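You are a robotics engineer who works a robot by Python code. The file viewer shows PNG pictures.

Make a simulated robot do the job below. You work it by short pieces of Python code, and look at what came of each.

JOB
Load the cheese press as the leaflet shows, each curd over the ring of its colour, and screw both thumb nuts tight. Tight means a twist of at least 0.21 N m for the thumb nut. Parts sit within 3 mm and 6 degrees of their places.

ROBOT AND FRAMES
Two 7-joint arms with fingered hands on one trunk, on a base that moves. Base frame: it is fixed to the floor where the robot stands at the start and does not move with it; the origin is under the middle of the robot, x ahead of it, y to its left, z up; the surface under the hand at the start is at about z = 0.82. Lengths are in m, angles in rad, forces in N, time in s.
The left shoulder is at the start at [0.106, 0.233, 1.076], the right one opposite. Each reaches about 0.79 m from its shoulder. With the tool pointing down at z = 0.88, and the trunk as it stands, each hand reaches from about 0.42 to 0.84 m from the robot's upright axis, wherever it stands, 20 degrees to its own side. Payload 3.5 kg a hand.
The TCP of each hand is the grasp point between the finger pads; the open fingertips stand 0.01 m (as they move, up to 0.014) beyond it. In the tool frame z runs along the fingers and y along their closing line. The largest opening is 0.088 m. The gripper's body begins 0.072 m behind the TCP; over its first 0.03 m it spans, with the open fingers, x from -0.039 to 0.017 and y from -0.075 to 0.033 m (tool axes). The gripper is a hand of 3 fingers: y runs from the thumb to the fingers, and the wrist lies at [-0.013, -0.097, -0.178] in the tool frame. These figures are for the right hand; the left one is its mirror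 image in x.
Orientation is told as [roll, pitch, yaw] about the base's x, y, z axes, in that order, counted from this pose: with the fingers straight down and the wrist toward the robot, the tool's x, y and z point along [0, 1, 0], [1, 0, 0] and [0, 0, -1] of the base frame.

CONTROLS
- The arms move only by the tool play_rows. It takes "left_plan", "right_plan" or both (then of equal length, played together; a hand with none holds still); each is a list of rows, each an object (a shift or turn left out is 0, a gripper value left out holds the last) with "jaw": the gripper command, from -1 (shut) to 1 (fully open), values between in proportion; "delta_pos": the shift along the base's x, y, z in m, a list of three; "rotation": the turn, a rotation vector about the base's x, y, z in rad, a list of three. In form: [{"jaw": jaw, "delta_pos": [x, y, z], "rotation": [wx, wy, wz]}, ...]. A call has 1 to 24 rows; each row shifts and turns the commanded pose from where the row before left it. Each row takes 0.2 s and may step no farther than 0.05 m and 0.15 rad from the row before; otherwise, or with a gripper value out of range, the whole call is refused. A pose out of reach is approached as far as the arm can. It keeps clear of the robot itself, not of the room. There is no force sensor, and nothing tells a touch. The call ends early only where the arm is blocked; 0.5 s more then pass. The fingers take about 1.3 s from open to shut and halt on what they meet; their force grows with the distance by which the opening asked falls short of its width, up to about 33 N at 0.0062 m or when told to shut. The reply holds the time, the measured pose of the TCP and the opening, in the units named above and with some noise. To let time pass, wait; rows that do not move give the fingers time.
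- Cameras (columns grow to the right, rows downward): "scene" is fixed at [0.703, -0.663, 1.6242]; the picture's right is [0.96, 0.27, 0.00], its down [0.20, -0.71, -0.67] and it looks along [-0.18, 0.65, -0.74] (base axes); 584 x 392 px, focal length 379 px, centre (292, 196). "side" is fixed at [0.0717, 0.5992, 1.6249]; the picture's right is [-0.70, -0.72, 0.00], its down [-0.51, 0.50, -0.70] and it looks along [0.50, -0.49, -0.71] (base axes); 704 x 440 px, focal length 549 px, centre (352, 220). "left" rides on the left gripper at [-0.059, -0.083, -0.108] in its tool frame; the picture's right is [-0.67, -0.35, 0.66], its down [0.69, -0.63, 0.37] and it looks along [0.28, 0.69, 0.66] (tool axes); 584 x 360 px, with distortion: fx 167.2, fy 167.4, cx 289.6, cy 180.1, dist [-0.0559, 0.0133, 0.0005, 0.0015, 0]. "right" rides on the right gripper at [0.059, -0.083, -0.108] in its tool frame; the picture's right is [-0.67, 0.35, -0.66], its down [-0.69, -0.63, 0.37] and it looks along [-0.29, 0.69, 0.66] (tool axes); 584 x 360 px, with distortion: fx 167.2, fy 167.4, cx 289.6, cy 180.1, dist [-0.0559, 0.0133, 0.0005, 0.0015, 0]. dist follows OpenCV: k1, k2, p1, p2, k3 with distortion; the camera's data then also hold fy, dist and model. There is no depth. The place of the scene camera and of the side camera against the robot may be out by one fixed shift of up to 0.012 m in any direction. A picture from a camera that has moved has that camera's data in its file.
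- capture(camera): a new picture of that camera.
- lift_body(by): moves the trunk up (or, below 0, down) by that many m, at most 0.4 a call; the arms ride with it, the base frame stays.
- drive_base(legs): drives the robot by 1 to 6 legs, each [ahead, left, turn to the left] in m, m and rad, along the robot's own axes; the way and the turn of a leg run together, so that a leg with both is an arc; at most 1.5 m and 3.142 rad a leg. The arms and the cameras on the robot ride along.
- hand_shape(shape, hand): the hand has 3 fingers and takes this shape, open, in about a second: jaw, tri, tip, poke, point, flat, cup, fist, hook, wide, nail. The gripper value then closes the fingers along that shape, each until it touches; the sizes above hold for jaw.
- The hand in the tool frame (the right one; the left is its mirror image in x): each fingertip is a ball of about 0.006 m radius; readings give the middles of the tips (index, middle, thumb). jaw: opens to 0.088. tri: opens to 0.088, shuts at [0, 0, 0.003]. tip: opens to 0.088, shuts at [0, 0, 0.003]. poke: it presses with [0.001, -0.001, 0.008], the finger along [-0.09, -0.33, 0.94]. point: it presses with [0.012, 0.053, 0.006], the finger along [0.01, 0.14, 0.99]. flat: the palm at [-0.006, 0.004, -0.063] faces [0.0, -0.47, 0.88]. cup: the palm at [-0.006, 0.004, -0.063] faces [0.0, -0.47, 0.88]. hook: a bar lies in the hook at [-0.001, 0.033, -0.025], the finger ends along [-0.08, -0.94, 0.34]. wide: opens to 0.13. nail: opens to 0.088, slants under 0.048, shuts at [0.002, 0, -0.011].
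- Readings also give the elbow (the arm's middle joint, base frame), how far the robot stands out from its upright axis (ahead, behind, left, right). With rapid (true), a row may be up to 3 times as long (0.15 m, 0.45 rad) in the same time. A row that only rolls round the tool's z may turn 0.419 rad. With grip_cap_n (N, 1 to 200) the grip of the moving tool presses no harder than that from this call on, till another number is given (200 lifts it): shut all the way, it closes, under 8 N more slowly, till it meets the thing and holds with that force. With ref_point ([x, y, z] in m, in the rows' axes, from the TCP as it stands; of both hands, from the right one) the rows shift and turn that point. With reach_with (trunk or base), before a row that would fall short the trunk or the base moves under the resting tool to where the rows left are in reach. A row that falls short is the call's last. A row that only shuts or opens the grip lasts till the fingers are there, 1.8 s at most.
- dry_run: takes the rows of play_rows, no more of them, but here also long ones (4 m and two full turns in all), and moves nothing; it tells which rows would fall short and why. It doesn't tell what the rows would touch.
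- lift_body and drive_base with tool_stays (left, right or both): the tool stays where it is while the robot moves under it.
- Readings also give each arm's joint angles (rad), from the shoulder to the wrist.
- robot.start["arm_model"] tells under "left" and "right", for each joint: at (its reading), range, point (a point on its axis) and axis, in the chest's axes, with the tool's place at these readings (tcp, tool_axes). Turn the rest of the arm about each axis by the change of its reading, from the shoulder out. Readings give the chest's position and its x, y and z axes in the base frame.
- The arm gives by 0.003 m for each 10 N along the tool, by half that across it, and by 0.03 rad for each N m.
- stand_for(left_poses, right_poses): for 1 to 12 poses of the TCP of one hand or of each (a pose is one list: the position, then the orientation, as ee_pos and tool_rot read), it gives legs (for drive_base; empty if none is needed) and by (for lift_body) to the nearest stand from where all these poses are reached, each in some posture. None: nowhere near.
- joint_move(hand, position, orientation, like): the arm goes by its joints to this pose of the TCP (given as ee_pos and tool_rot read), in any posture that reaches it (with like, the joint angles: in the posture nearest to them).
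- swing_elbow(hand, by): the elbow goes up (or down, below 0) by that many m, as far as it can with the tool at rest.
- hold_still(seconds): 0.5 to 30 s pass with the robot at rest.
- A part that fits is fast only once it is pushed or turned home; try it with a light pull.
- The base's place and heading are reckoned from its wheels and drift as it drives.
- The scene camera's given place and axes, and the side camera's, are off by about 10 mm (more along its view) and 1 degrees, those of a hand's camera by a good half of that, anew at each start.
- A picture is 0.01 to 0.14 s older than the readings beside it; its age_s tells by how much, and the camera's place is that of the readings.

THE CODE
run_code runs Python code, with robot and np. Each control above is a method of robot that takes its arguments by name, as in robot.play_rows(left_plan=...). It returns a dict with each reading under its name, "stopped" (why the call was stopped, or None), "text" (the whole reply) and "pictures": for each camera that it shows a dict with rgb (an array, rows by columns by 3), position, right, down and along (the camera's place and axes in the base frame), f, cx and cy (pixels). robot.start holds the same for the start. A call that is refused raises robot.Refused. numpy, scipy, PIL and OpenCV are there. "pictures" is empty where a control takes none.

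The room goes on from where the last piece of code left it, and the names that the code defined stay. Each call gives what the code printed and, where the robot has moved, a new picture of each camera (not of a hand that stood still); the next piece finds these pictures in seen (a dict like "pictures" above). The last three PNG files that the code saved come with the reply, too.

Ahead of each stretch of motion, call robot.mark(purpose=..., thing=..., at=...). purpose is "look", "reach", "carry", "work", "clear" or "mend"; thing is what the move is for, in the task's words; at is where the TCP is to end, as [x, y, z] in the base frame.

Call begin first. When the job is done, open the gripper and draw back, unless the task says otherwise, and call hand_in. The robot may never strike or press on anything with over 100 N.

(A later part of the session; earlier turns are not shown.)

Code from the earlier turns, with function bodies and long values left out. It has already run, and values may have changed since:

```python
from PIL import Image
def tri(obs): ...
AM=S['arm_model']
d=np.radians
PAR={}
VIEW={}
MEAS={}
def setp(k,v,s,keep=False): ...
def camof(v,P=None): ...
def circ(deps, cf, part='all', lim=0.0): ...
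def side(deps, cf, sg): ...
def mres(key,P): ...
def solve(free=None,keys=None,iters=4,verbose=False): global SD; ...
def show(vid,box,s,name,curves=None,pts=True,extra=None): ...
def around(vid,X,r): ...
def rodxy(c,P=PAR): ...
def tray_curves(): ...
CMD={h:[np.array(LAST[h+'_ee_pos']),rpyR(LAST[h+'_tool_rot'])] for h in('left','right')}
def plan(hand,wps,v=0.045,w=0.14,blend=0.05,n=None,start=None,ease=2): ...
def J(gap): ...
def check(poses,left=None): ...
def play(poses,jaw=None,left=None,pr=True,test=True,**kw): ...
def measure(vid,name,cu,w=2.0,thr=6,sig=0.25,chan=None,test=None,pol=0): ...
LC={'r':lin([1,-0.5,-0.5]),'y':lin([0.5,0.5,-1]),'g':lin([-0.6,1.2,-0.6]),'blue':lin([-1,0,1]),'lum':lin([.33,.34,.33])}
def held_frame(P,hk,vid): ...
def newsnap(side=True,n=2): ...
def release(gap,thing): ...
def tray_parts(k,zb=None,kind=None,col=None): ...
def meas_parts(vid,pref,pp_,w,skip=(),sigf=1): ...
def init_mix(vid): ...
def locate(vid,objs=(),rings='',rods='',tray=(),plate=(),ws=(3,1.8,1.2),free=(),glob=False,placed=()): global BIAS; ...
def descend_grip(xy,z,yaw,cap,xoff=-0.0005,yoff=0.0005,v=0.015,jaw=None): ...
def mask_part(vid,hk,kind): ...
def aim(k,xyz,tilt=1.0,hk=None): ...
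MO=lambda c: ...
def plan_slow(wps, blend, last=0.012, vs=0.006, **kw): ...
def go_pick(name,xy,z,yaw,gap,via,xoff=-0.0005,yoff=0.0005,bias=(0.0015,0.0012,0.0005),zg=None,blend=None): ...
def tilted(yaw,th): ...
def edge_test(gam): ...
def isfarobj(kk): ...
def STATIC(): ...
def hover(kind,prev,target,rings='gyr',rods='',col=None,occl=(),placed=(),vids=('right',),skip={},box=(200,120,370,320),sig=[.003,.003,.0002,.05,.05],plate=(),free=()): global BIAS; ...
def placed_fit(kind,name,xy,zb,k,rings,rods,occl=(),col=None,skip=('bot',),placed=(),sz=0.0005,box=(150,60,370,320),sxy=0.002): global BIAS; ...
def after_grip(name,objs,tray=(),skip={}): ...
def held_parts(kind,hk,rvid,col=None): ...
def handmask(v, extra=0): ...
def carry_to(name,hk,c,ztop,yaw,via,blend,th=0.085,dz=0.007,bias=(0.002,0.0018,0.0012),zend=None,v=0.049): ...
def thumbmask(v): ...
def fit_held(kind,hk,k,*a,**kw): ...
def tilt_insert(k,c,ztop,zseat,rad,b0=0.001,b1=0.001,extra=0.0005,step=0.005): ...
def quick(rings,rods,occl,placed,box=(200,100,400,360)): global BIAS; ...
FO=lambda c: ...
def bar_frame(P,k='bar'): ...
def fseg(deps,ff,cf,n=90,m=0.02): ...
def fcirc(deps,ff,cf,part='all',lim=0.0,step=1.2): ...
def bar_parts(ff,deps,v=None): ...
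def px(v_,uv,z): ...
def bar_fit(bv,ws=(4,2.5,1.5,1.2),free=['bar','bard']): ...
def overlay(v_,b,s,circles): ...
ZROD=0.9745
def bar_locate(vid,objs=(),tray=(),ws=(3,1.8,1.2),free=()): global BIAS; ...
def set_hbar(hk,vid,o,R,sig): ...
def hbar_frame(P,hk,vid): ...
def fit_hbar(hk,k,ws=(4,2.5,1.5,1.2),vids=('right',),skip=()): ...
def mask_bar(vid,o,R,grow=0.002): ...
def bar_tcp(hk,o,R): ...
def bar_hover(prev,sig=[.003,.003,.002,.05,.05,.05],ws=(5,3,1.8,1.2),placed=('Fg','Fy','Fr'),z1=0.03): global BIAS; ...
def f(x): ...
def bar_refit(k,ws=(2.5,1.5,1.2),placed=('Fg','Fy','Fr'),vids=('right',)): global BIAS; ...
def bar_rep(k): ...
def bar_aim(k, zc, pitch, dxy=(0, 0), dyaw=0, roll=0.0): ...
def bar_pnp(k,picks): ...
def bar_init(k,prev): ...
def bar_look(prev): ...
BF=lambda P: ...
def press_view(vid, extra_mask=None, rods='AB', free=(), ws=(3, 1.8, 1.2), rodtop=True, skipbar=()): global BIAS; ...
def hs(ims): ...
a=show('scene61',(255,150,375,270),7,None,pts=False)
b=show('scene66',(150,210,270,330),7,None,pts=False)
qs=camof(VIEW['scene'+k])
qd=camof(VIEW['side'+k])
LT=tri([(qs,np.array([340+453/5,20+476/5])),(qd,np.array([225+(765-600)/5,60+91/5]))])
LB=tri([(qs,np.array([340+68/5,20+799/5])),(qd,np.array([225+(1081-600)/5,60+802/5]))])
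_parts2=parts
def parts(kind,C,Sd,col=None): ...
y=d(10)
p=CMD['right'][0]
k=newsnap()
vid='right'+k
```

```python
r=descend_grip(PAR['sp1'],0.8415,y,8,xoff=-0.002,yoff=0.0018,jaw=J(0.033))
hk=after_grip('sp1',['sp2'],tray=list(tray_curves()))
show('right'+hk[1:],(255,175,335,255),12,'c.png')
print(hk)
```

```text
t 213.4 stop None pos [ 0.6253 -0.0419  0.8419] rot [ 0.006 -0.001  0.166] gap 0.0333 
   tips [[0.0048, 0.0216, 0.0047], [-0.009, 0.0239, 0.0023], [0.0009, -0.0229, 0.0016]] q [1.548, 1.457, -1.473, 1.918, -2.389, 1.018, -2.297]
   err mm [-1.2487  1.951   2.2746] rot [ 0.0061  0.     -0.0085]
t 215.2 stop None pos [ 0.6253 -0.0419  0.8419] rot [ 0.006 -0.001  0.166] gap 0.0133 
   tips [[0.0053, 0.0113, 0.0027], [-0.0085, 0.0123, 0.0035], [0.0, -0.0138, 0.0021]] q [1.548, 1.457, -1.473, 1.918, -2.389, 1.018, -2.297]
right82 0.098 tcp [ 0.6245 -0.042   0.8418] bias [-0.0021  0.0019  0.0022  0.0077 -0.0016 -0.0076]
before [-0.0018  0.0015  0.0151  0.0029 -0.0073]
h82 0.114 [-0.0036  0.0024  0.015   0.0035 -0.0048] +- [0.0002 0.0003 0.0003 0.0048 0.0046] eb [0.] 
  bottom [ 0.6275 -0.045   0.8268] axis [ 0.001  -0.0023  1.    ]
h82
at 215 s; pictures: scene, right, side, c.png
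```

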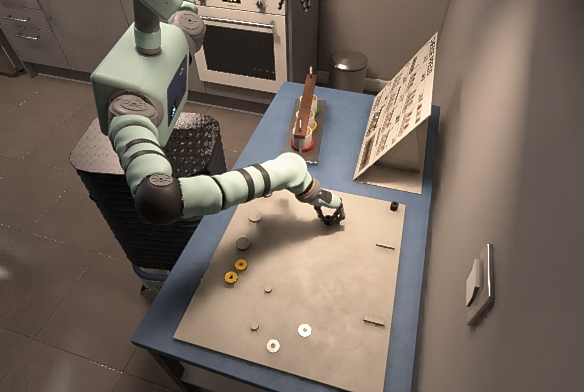

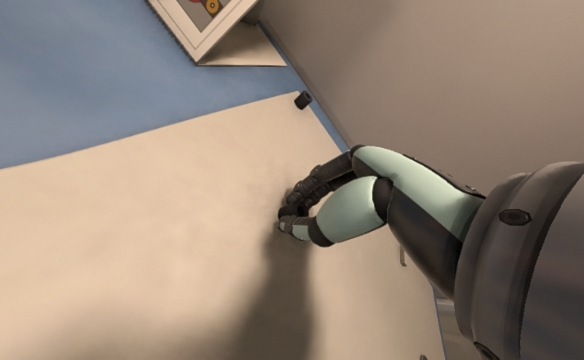

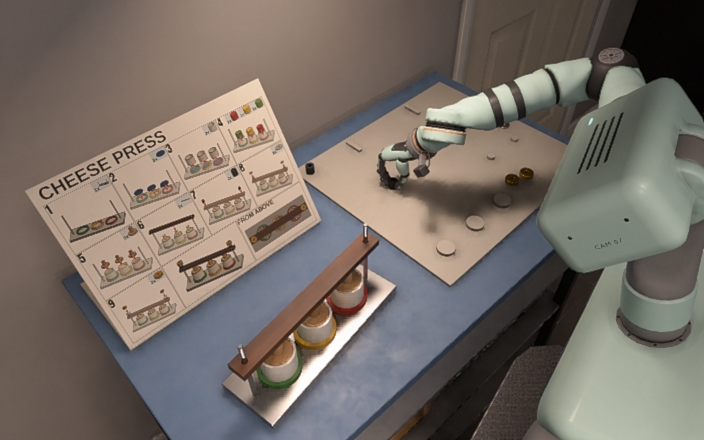

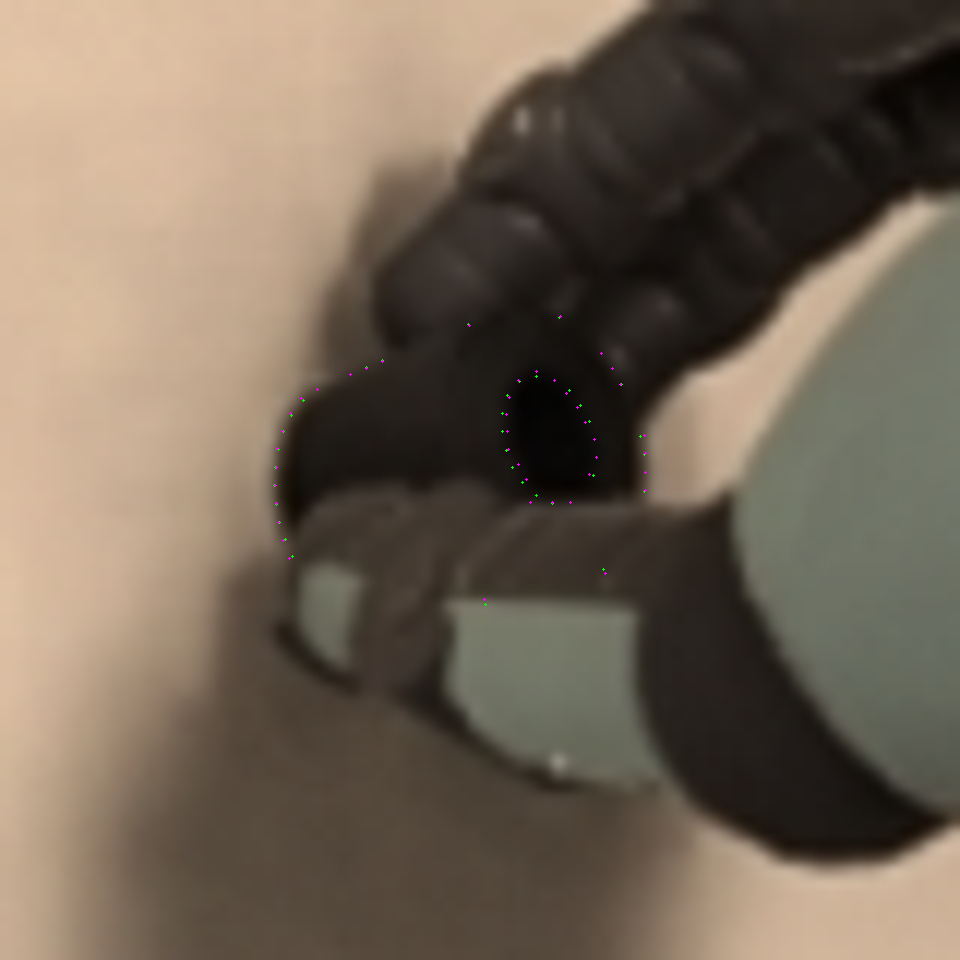

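```python
y=d(25); p=CMD['right'][0]
r=carry_to('spacer',hk,rodxy('B'),ZROD,y,lambda T,Rt:[((p[0]-0.002,p[1],0.92),d(10)),((0.59,0.14,0.99),d(16)),((0.53,0.37,1.025),d(23)),(T+[0.002,0,0.028],Rt)],[0.04,0.08,0.05,0.02],th=0,dz=0.007,zend=0.949,bias=(0.0,0.002,0.002))
def rod_top_meas(vid,c,w,z0=0.936,z1=0.972):
    for sg in(1,-1): measure(vid,'rodu%s%d'%(c,sg),side(['press','pd','rod'],lambda P:(*rodxy(c,P),z0,z1,P['rod'][0]),sg),w)
def rod_hover(kind,prev,c,sig=[.003,.003,.0003,.08,.08],skip={},stack=(),box=(245,170,345,270),ws=(3,1.8,1.2),z0=0.936,fit=True):
    k=newsnap(); vid='right'+k; hk='h'+k; init_mix(vid)
    setp(hk,PAR[prev],sig); mask_part(vid,hk,kind)
    press_view(vid,extra_mask=list(stack))
    if fit: o,R=fit_held(kind,hk,k,None,('right',),ws=ws,skip=skip)
    else: o,R=held_frame(PAR,hk,vid)
    off=o[:2]-np.array(rodxy(c)); print('  off mm',off*1000,'over top',(o[2]-ZROD)*1000,[(kk[1],len(MEAS[kk]['t']),float(np.median(mres(kk,PAR)).round(2))) for kk in MEAS if kk[0]==vid and kk[1][0]=='h'])
    rc=[side([],lambda P:(*rodxy(c,P),z0,ZROD-0.002,0.004),sg) for sg in(1,-1)]+[circ([],lambda P:(*rodxy(c,P),ZROD,0.003))]
    show(vid,box,10,'a.png',curves=rc); show(vid,(60,40,460,360),2.5,'c.png')
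    cv=rc+[cu for nm,(cu,_) in held_parts(kind,hk,vid).items()]
    Image.fromarray(hs([show(cam+k,around(cam+k,np.r_[rodxy(c),0.975],n),600/(2*n),None,curves=cv,pts=False) for cam,n in(('side',25),('scene',16))])).save('b.png')
    return k,off
k,off=rod_hover('spc',hk,'B')
```

```text
18 t 219.7 stop None pos [0.4563 0.4535 0.9965] rot [0.01  0.004 0.435] gap 0.0134 
   tips [[0.0054, 0.0095, 0.0031], [-0.0094, 0.0116, 0.0028], [-0.0013, -0.0135, 0.0026]] q [2.197, 0.143, -1.349, 1.196, -2.351, 1.634, -2.293]
   err mm [0.7115 3.0869 2.0234] rot [ 0.0074  0.0078 -0.0014]
right83 0.154 tcp [0.4552 0.4533 0.9963] [0.0003 0.0003 0.0003] bias [-0.0004  0.0029  0.0019  0.0112  0.0058 -0.0014]
h83 0.092 [-0.005   0.0017  0.0148  0.0371 -0.0016] +- [0.0002 0.0003 0.0003 0.0156 0.0109] eb [0.0002] 
  bottom [0.4588 0.4497 0.9815] axis [0.0387 0.0059 0.9992]
  off mm [-0.5191 -0.5157] over top 7.006791780922117 [('htop', 8, 0.16), ('hbot', 11, 0.04), ('hs-1', 3, -0.03), ('hhole', 19, -0.15)]
at 220 s; pictures: scene, right, side, a.png, c.png, b.png
```

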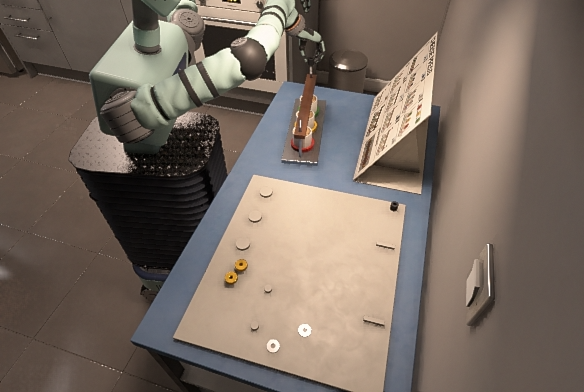

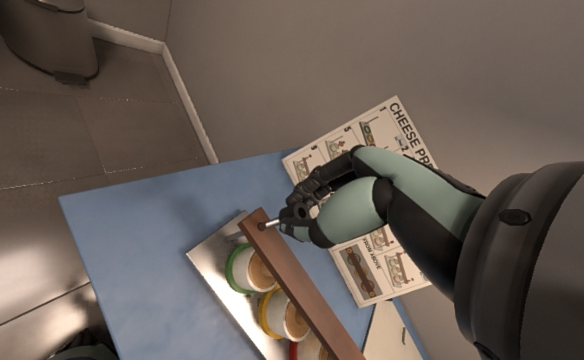

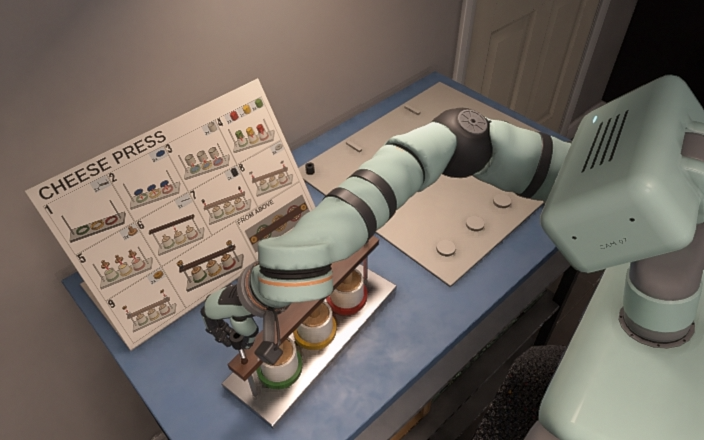

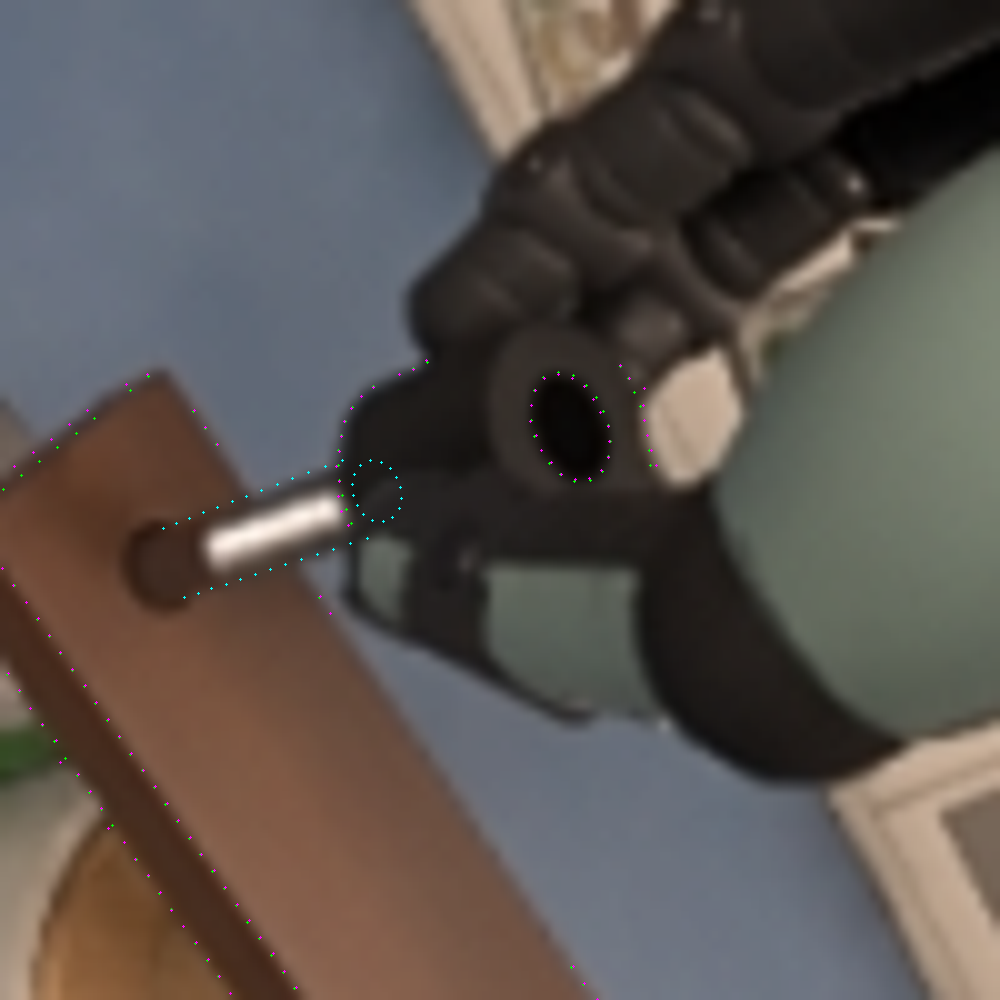

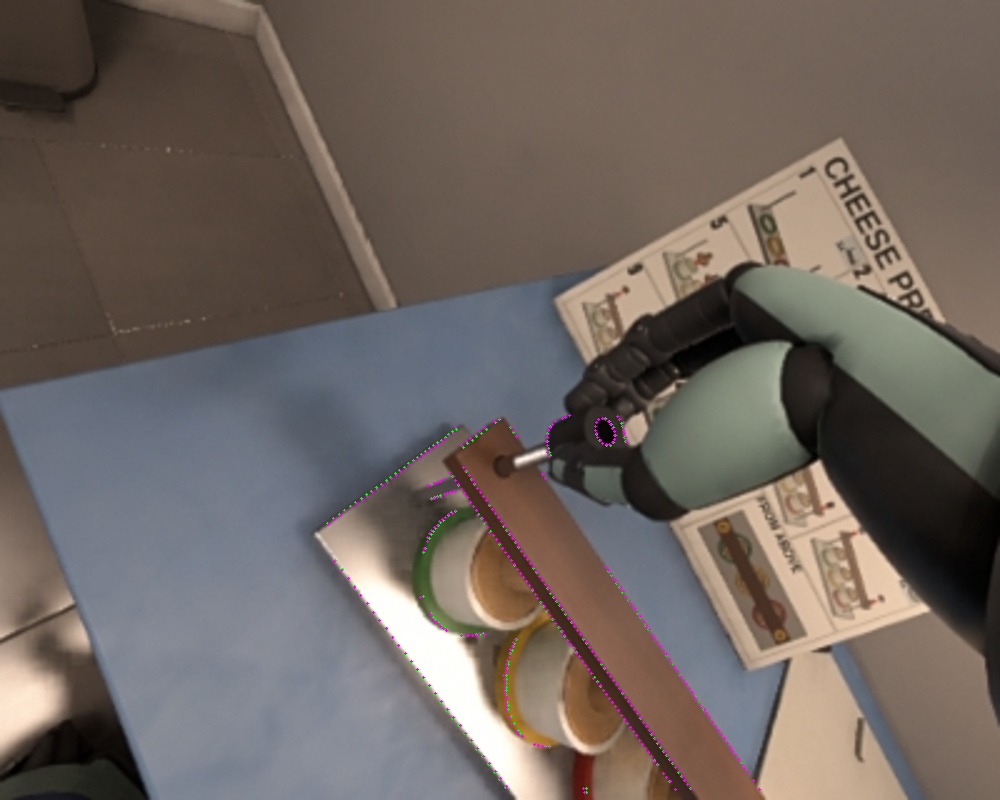

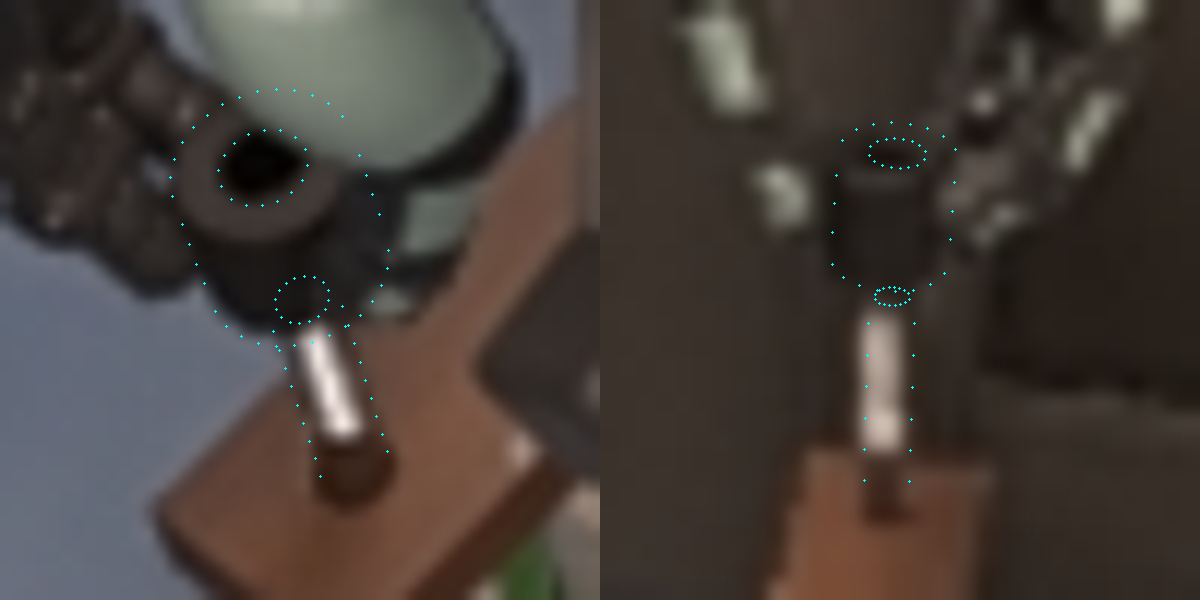

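```python
c=np.array(rodxy('B'))+[-0.0001,0.0002]
W=[aim(k,[*c,ZROD+dz],f) for dz,f in((0.0045,0.6),(0.002,1),(0.0003,1),(-0.0015,1),(-0.0035,1),(-0.006,1))]
r=play(W,test=False)
k,off=rod_hover('spc','h'+k,'B',sig=[.003,.003,.002,.08,.08])
```

```text
t 221.2 stop None pos [0.4542 0.4545 0.9826] rot [-0.006 -0.039  0.434] gap 0.0134 
   tips [[0.0054, 0.0095, 0.0031], [-0.0094, 0.0116, 0.0028], [0.0001, -0.013, 0.0025]] q [2.185, 0.141, -1.381, 1.243, -2.398, 1.618, -2.231]
   err mm [-1.2353  3.4587  1.26  ] rot [ 0.0051  0.0008 -0.0023]
right84 0.099 tcp [0.4543 0.4535 0.9826] [0.0003 0.0003 0.0003] bias [-0.0012  0.0025  0.0013  0.007   0.001  -0.0022]
h84 0.092 [-0.0039  0.0009  0.0133  0.0159 -0.0146] +- [0.0005 0.0007 0.0009 0.0162 0.0118] eb [-0.] 
  bottom [0.4572 0.4506 0.9694] axis [-0.0295  0.0071  0.9995]
  off mm [-2.1113  0.3635] over top -5.066633518380881 [('htop', 8, 0.05), ('hbot', 11, 0.04), ('hs-1', 3, -0.01), ('hhole', 19, -0.07)]
at 221 s; pictures: scene, right, side, a.png, c.png, b.png
```

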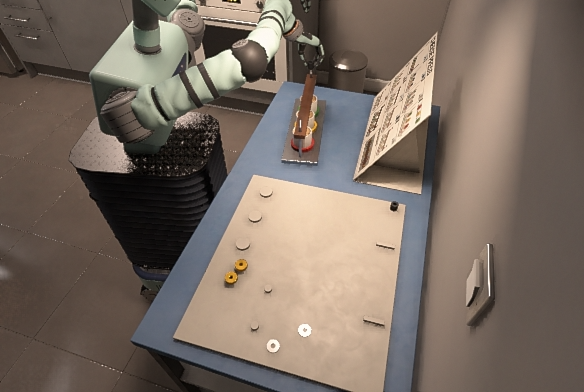

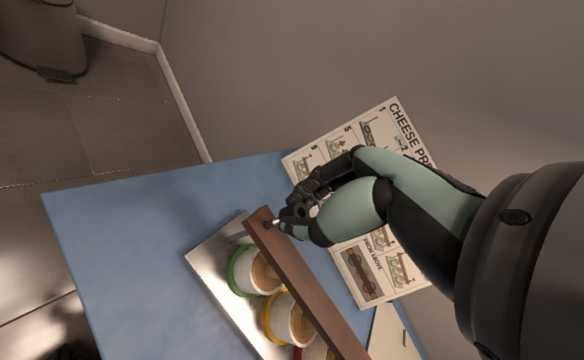

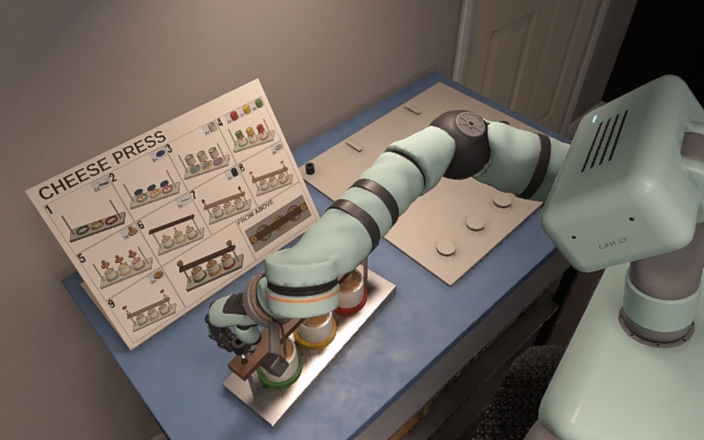

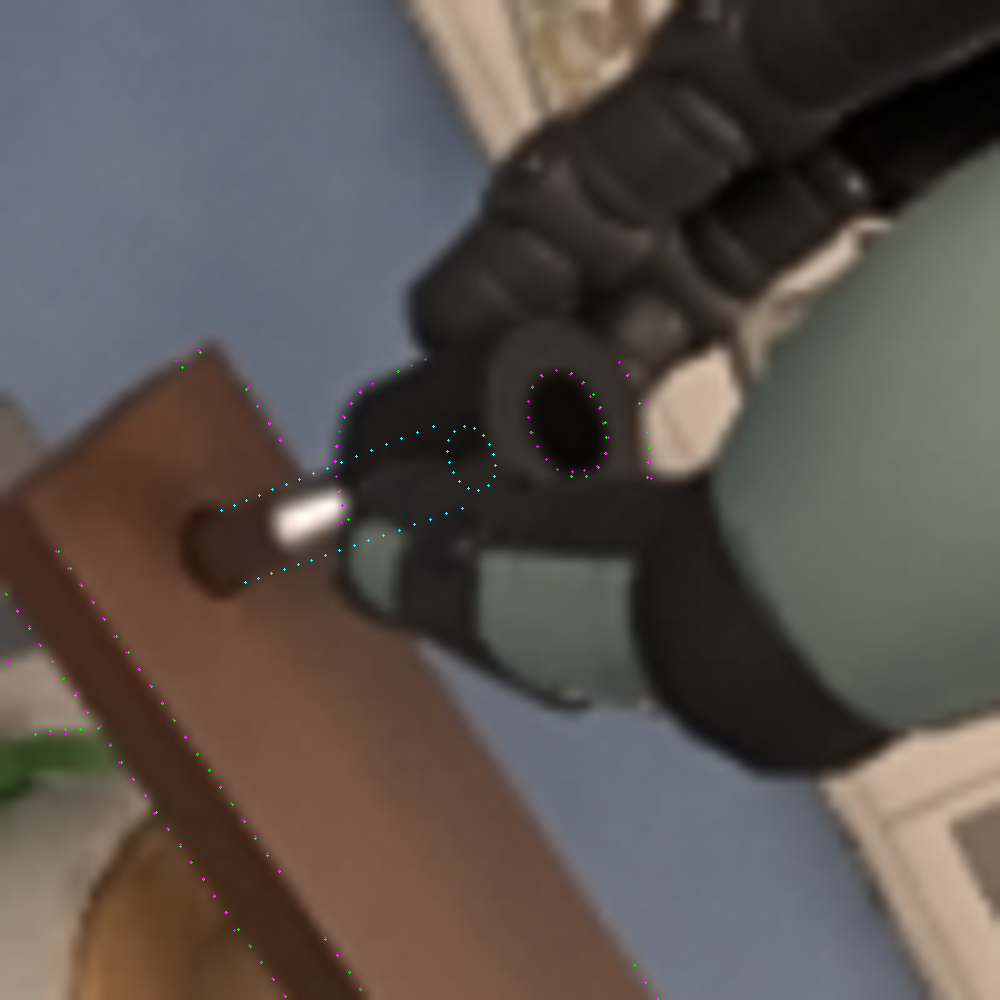

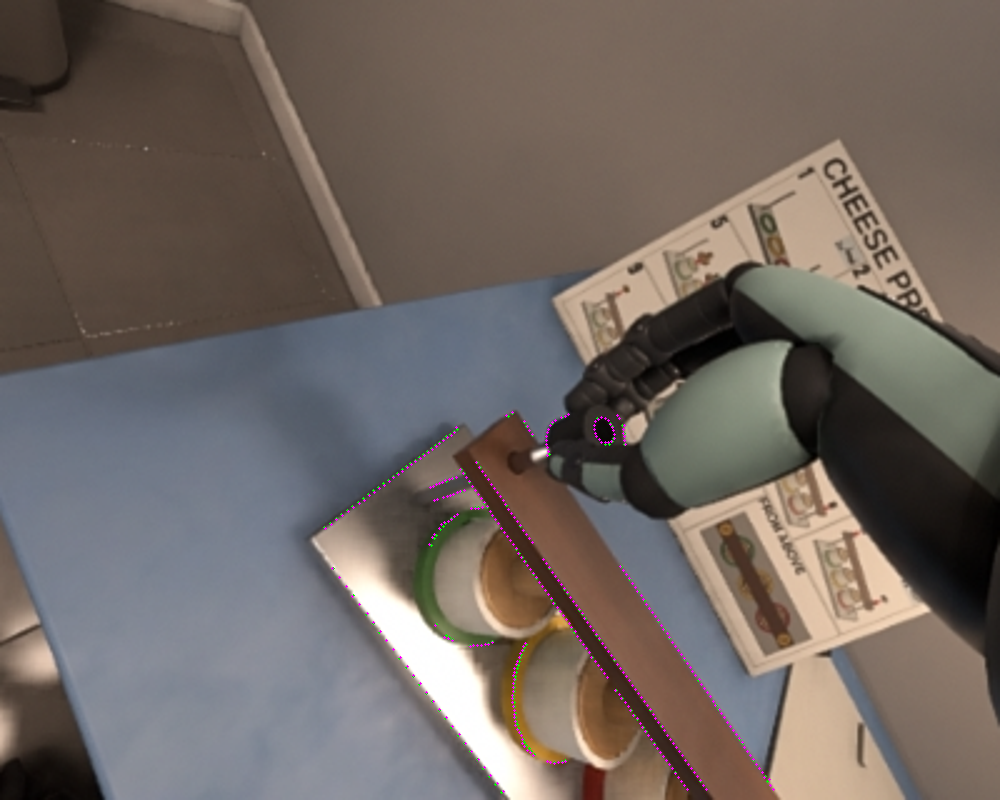

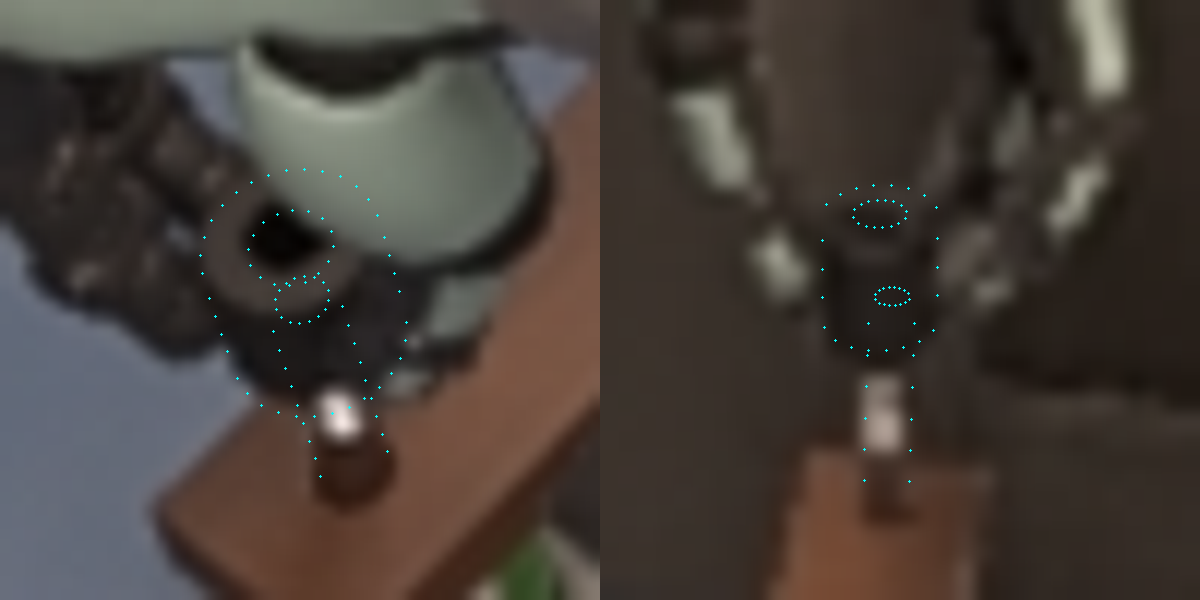

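```python
hk='h'+k; setp(hk,PAR['h83'],[.003,.003,.0002,.08,.08]); o,R=fit_held('spc',hk,k); print((o[:2]-rodxy('B'))*1000)
c=np.array(rodxy('B'))
W=[aim(k,[*c,z_],0.5) for z_ in(0.964,0.958,0.951,0.944,0.9385,0.935,0.9331)]
r=play(W)
k,off=rod_hover('spc','h'+k,'B',sig=[.003,.003,.0005,.08,.08])
```

```text
h84 0.101 [-0.0047  0.0019  0.0147  0.0266 -0.006 ] +- [0.0002 0.0003 0.0002 0.0153 0.0111] eb [0.0001] 
  bottom [0.4585 0.4502 0.968 ] axis [-0.0162  0.0038  0.9999]
[-0.7683  0.0534]
t 222.9 stop None pos [0.4561 0.454  0.9479] rot [-0.006 -0.029  0.433] gap 0.0131 
   tips [[0.0054, 0.0095, 0.0031], [-0.0094, 0.0116, 0.0028], [0.0001, -0.013, 0.0025]] q [2.121, 0.119, -1.398, 1.253, -2.45, 1.595, -2.194]
   err mm [-0.2218  3.04    1.4642] rot [-0.001   0.0018 -0.0034]
right85 0.136 tcp [0.4552 0.4542 0.9484] [0.0003 0.0002 0.0002] bias [-0.0011  0.0032  0.0019  0.001   0.0007 -0.0021]
h85 0.123 [-0.005   0.0025  0.0145 -0.0639 -0.0475] +- [0.0003 0.0005 0.0005 0.0216 0.0108] eb [0.0004] 
  bottom [0.46   0.4508 0.934 ] axis [-0.1077  0.0075  0.9942]
  off mm [0.7163 0.6103] over top -40.504373511887515 [('htop', 2, 0.05), ('hbot', 8, -0.01), ('hs-1', 1, 0.11), ('hhole', 10, 0.38)]
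at 223 s; pictures: scene, right, side, a.png, c.png, b.png
```

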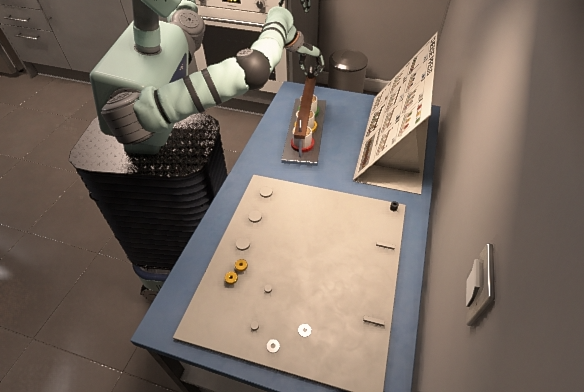

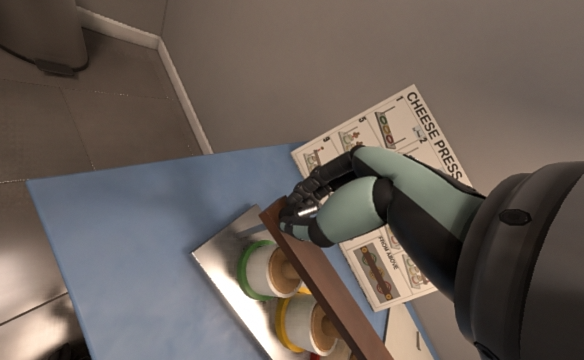

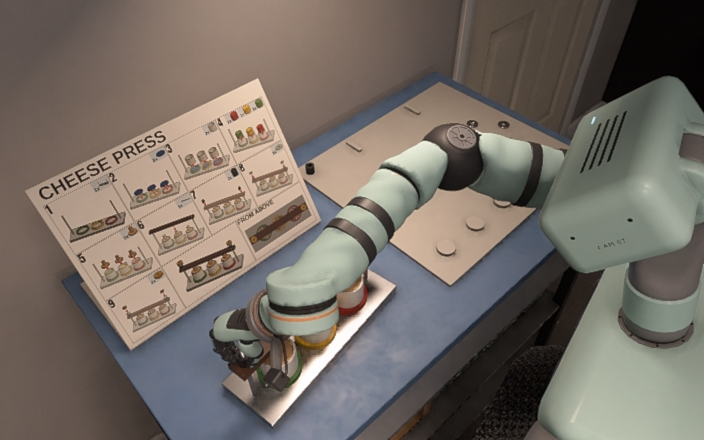

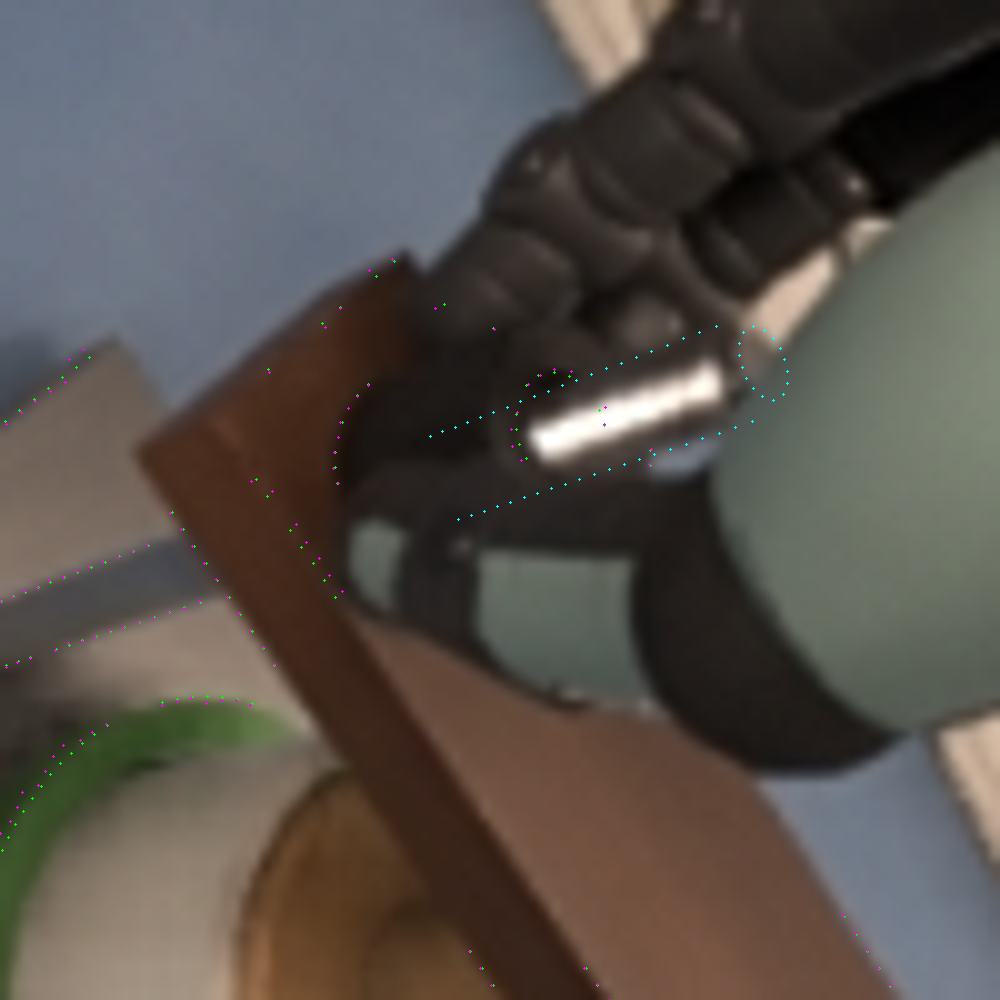

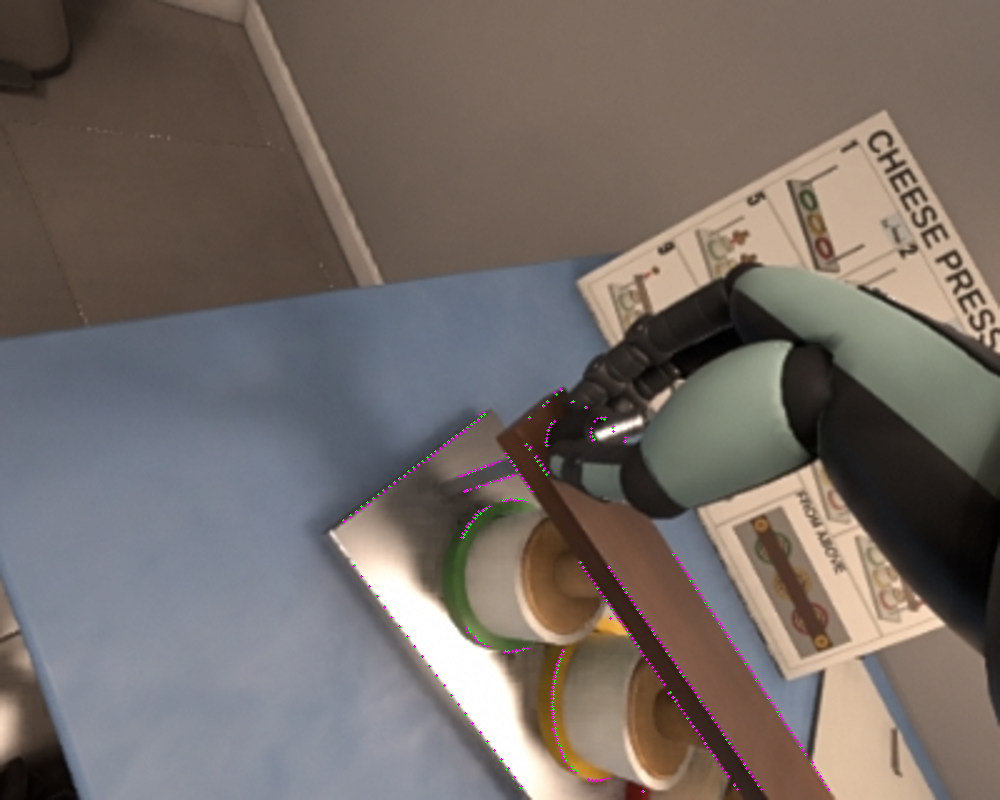

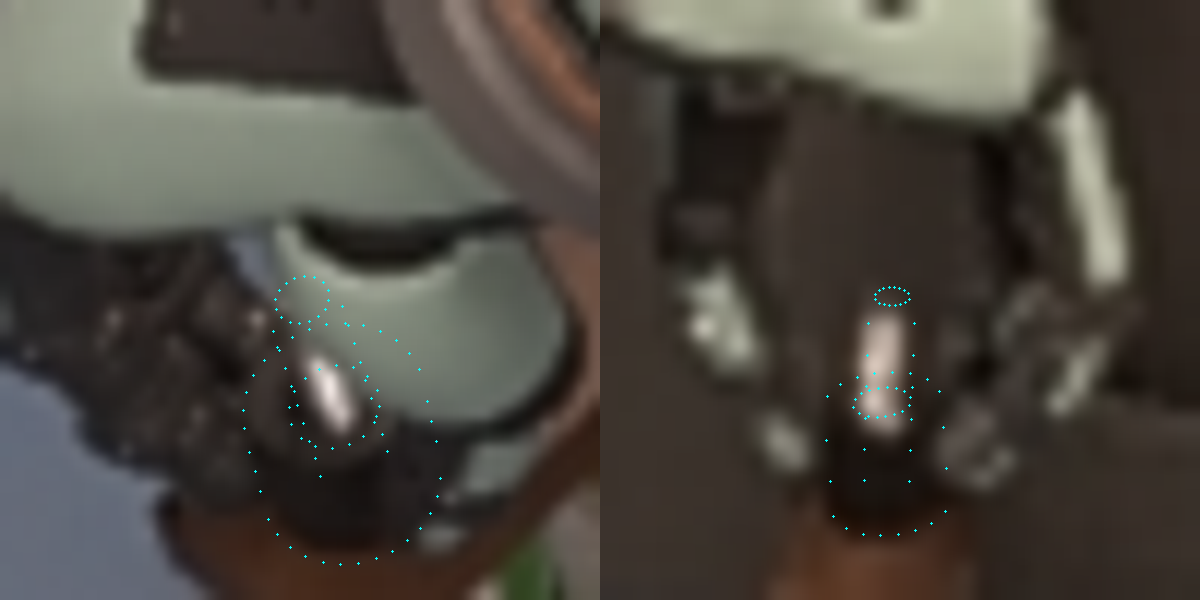

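```python
r=release(0.038,'spacer')
k=newsnap(); show('right'+k,(245,170,345,270),8,'b.png',pts=False)
y=d(12); p=CMD['right'][0]
r=go_pick('spacer',PAR['sp2'],0.868,y,0.038,[((p[0]+0.001,p[1],1.012),d(24)),((0.56,0.30,1.01),d(18)),((0.61,0.09,0.99),d(13)),((0.70,0.03,0.95),y),((0.786,0.046,0.91),y)],xoff=-0.002,yoff=0.0012,zg=0.8415,blend=[0.02,0.06,0.05,0.04,0.025],bias=(-0.001,0.001,0.001))
k=newsnap(); vid='right'+k; init_mix(vid); print(k)
locate(vid,['sp2'],tray=list(tray_curves()))
show(vid,(100,20,420,360),3.3,'a.png')
```

```text
t 224.3 stop None pos [0.456  0.454  0.9477] rot [-0.006 -0.029  0.433] gap 0.0364 
   tips [[0.0055, 0.0235, 0.0028], [-0.01, 0.0249, 0.0028], [-0.0001, -0.0251, 0.0019]] q [2.121, 0.119, -1.398, 1.253, -2.45, 1.595, -2.194]
t 228.5 stop None pos [0.7893 0.0486 0.8678] rot [0.002 0.003 0.209] gap 0.0365 
   tips [[0.0055, 0.0235, 0.0028], [-0.01, 0.0249, 0.0028], [-0.0001, -0.0251, 0.0019]] q [1.648, 0.834, -1.321, 0.915, -2.103, 1.063, -2.913]
   err mm [0.0961 1.4144 0.8   ] rot [ 0.0013  0.0033 -0.0004]
87
right87 0.119 tcp [0.7899 0.0486 0.8663] bias [ 0.0007  0.0014 -0.0007  0.0021  0.0021  0.0031]
at 228 s; pictures: scene, right, side, b.png, a.png
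```

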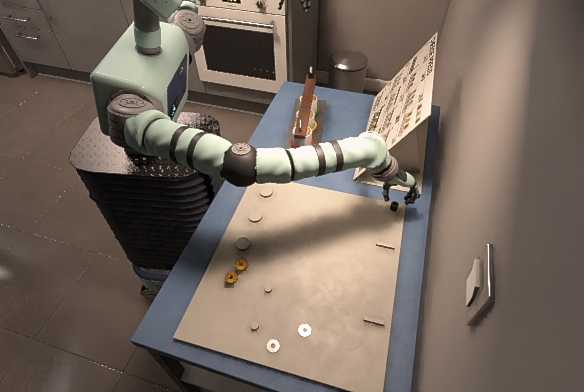

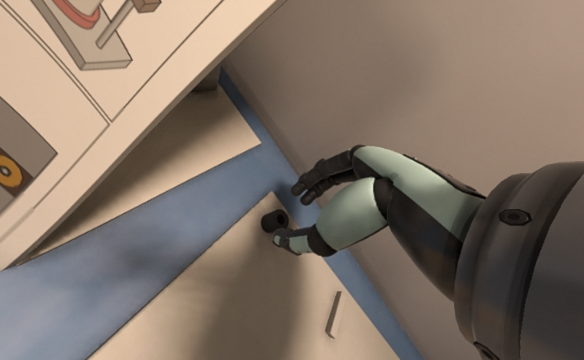

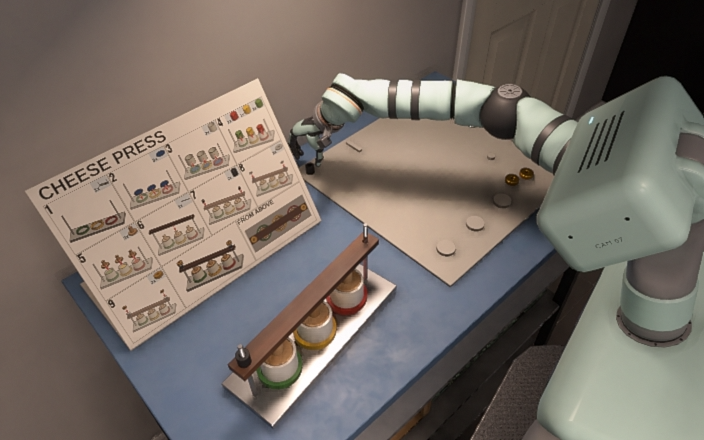

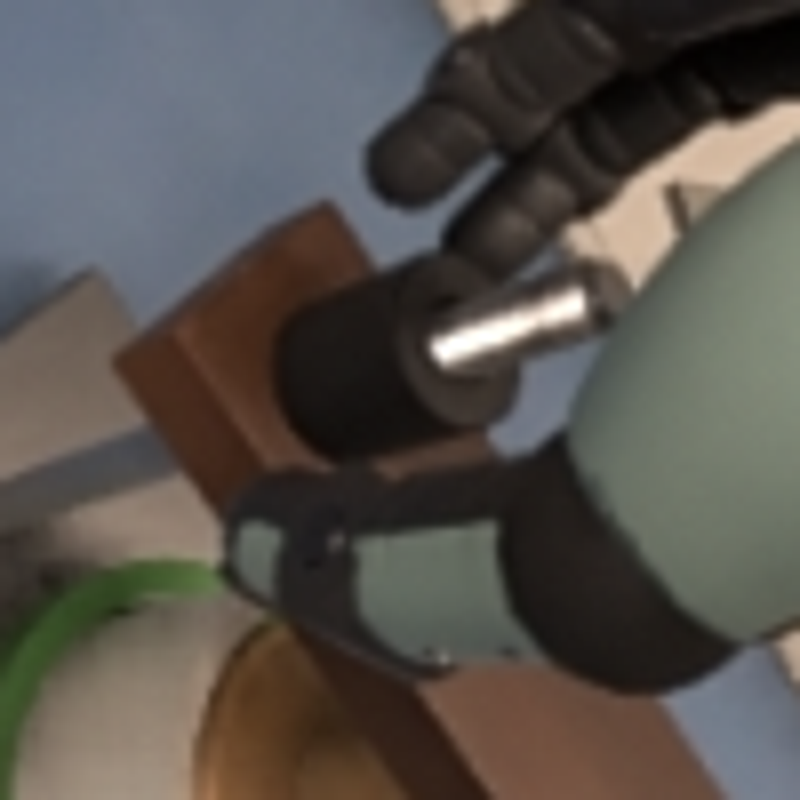

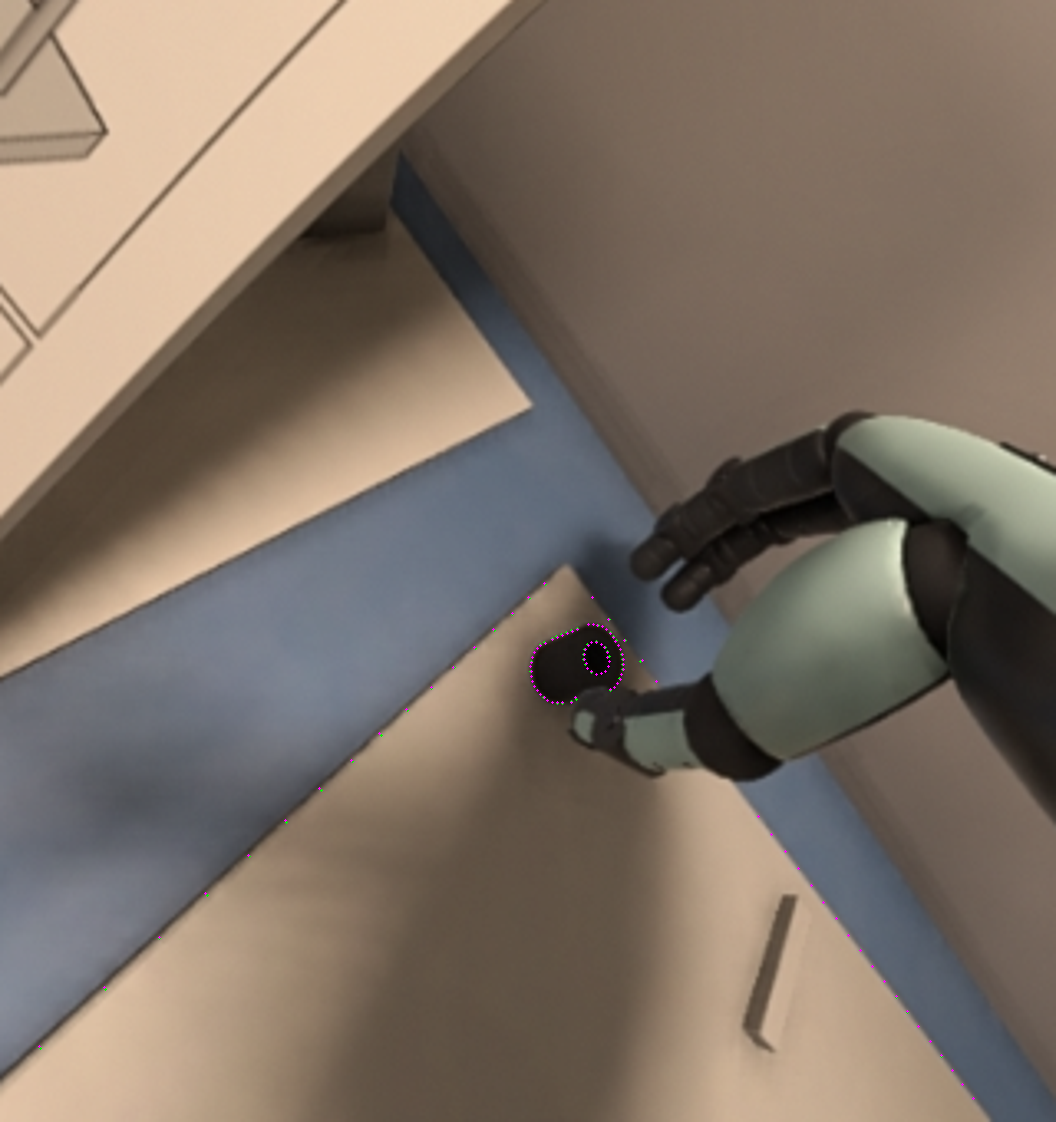

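```python
r=descend_grip(PAR['sp2'],0.8412,y,8,xoff=-0.0012,yoff=0.0015,jaw=J(0.032))
hk=after_grip('sp2',[],tray=list(tray_curves()))
show('right'+hk[1:],(255,175,335,255),12,'c.png')
print(hk)
```

```text
t 229.3 stop None pos [0.787  0.049  0.8428] rot [0.002 0.003 0.209] gap 0.0325 
   tips [[0.005, 0.0214, 0.0024], [-0.0103, 0.0226, 0.0036], [0.0003, -0.0233, 0.0025]] q [1.607, 0.822, -1.325, 0.915, -2.115, 1.018, -2.882]
   err mm [-0.4071  3.0628  0.9309] rot [ 0.0013  0.0033 -0.0004]
t 230.6 stop None pos [0.7869 0.0485 0.8424] rot [0.002 0.003 0.209] gap 0.0131 
   tips [[0.0047, 0.0124, 0.004], [-0.01, 0.0088, 0.0023], [0.0002, -0.0162, 0.0027]] q [1.606, 0.824, -1.325, 0.916, -2.115, 1.016, -2.88]
right88 0.048 tcp [0.7883 0.0469 0.8414] bias [ 0.0009  0.001  -0.0004  0.0022  0.0011  0.0035]
before [-0.0008  0.0014  0.0148 -0.0007 -0.0024]
h88 0.087 [-0.0012 -0.0008  0.0148 -0.0007 -0.0021] +- [0.0002 0.0002 0.0003 0.0047 0.0045] eb [-0.0002] 
  bottom [0.7877 0.0456 0.8266] axis [-0.     -0.0003  1.    ]
h88
at 231 s; pictures: scene, right, side, c.png
```

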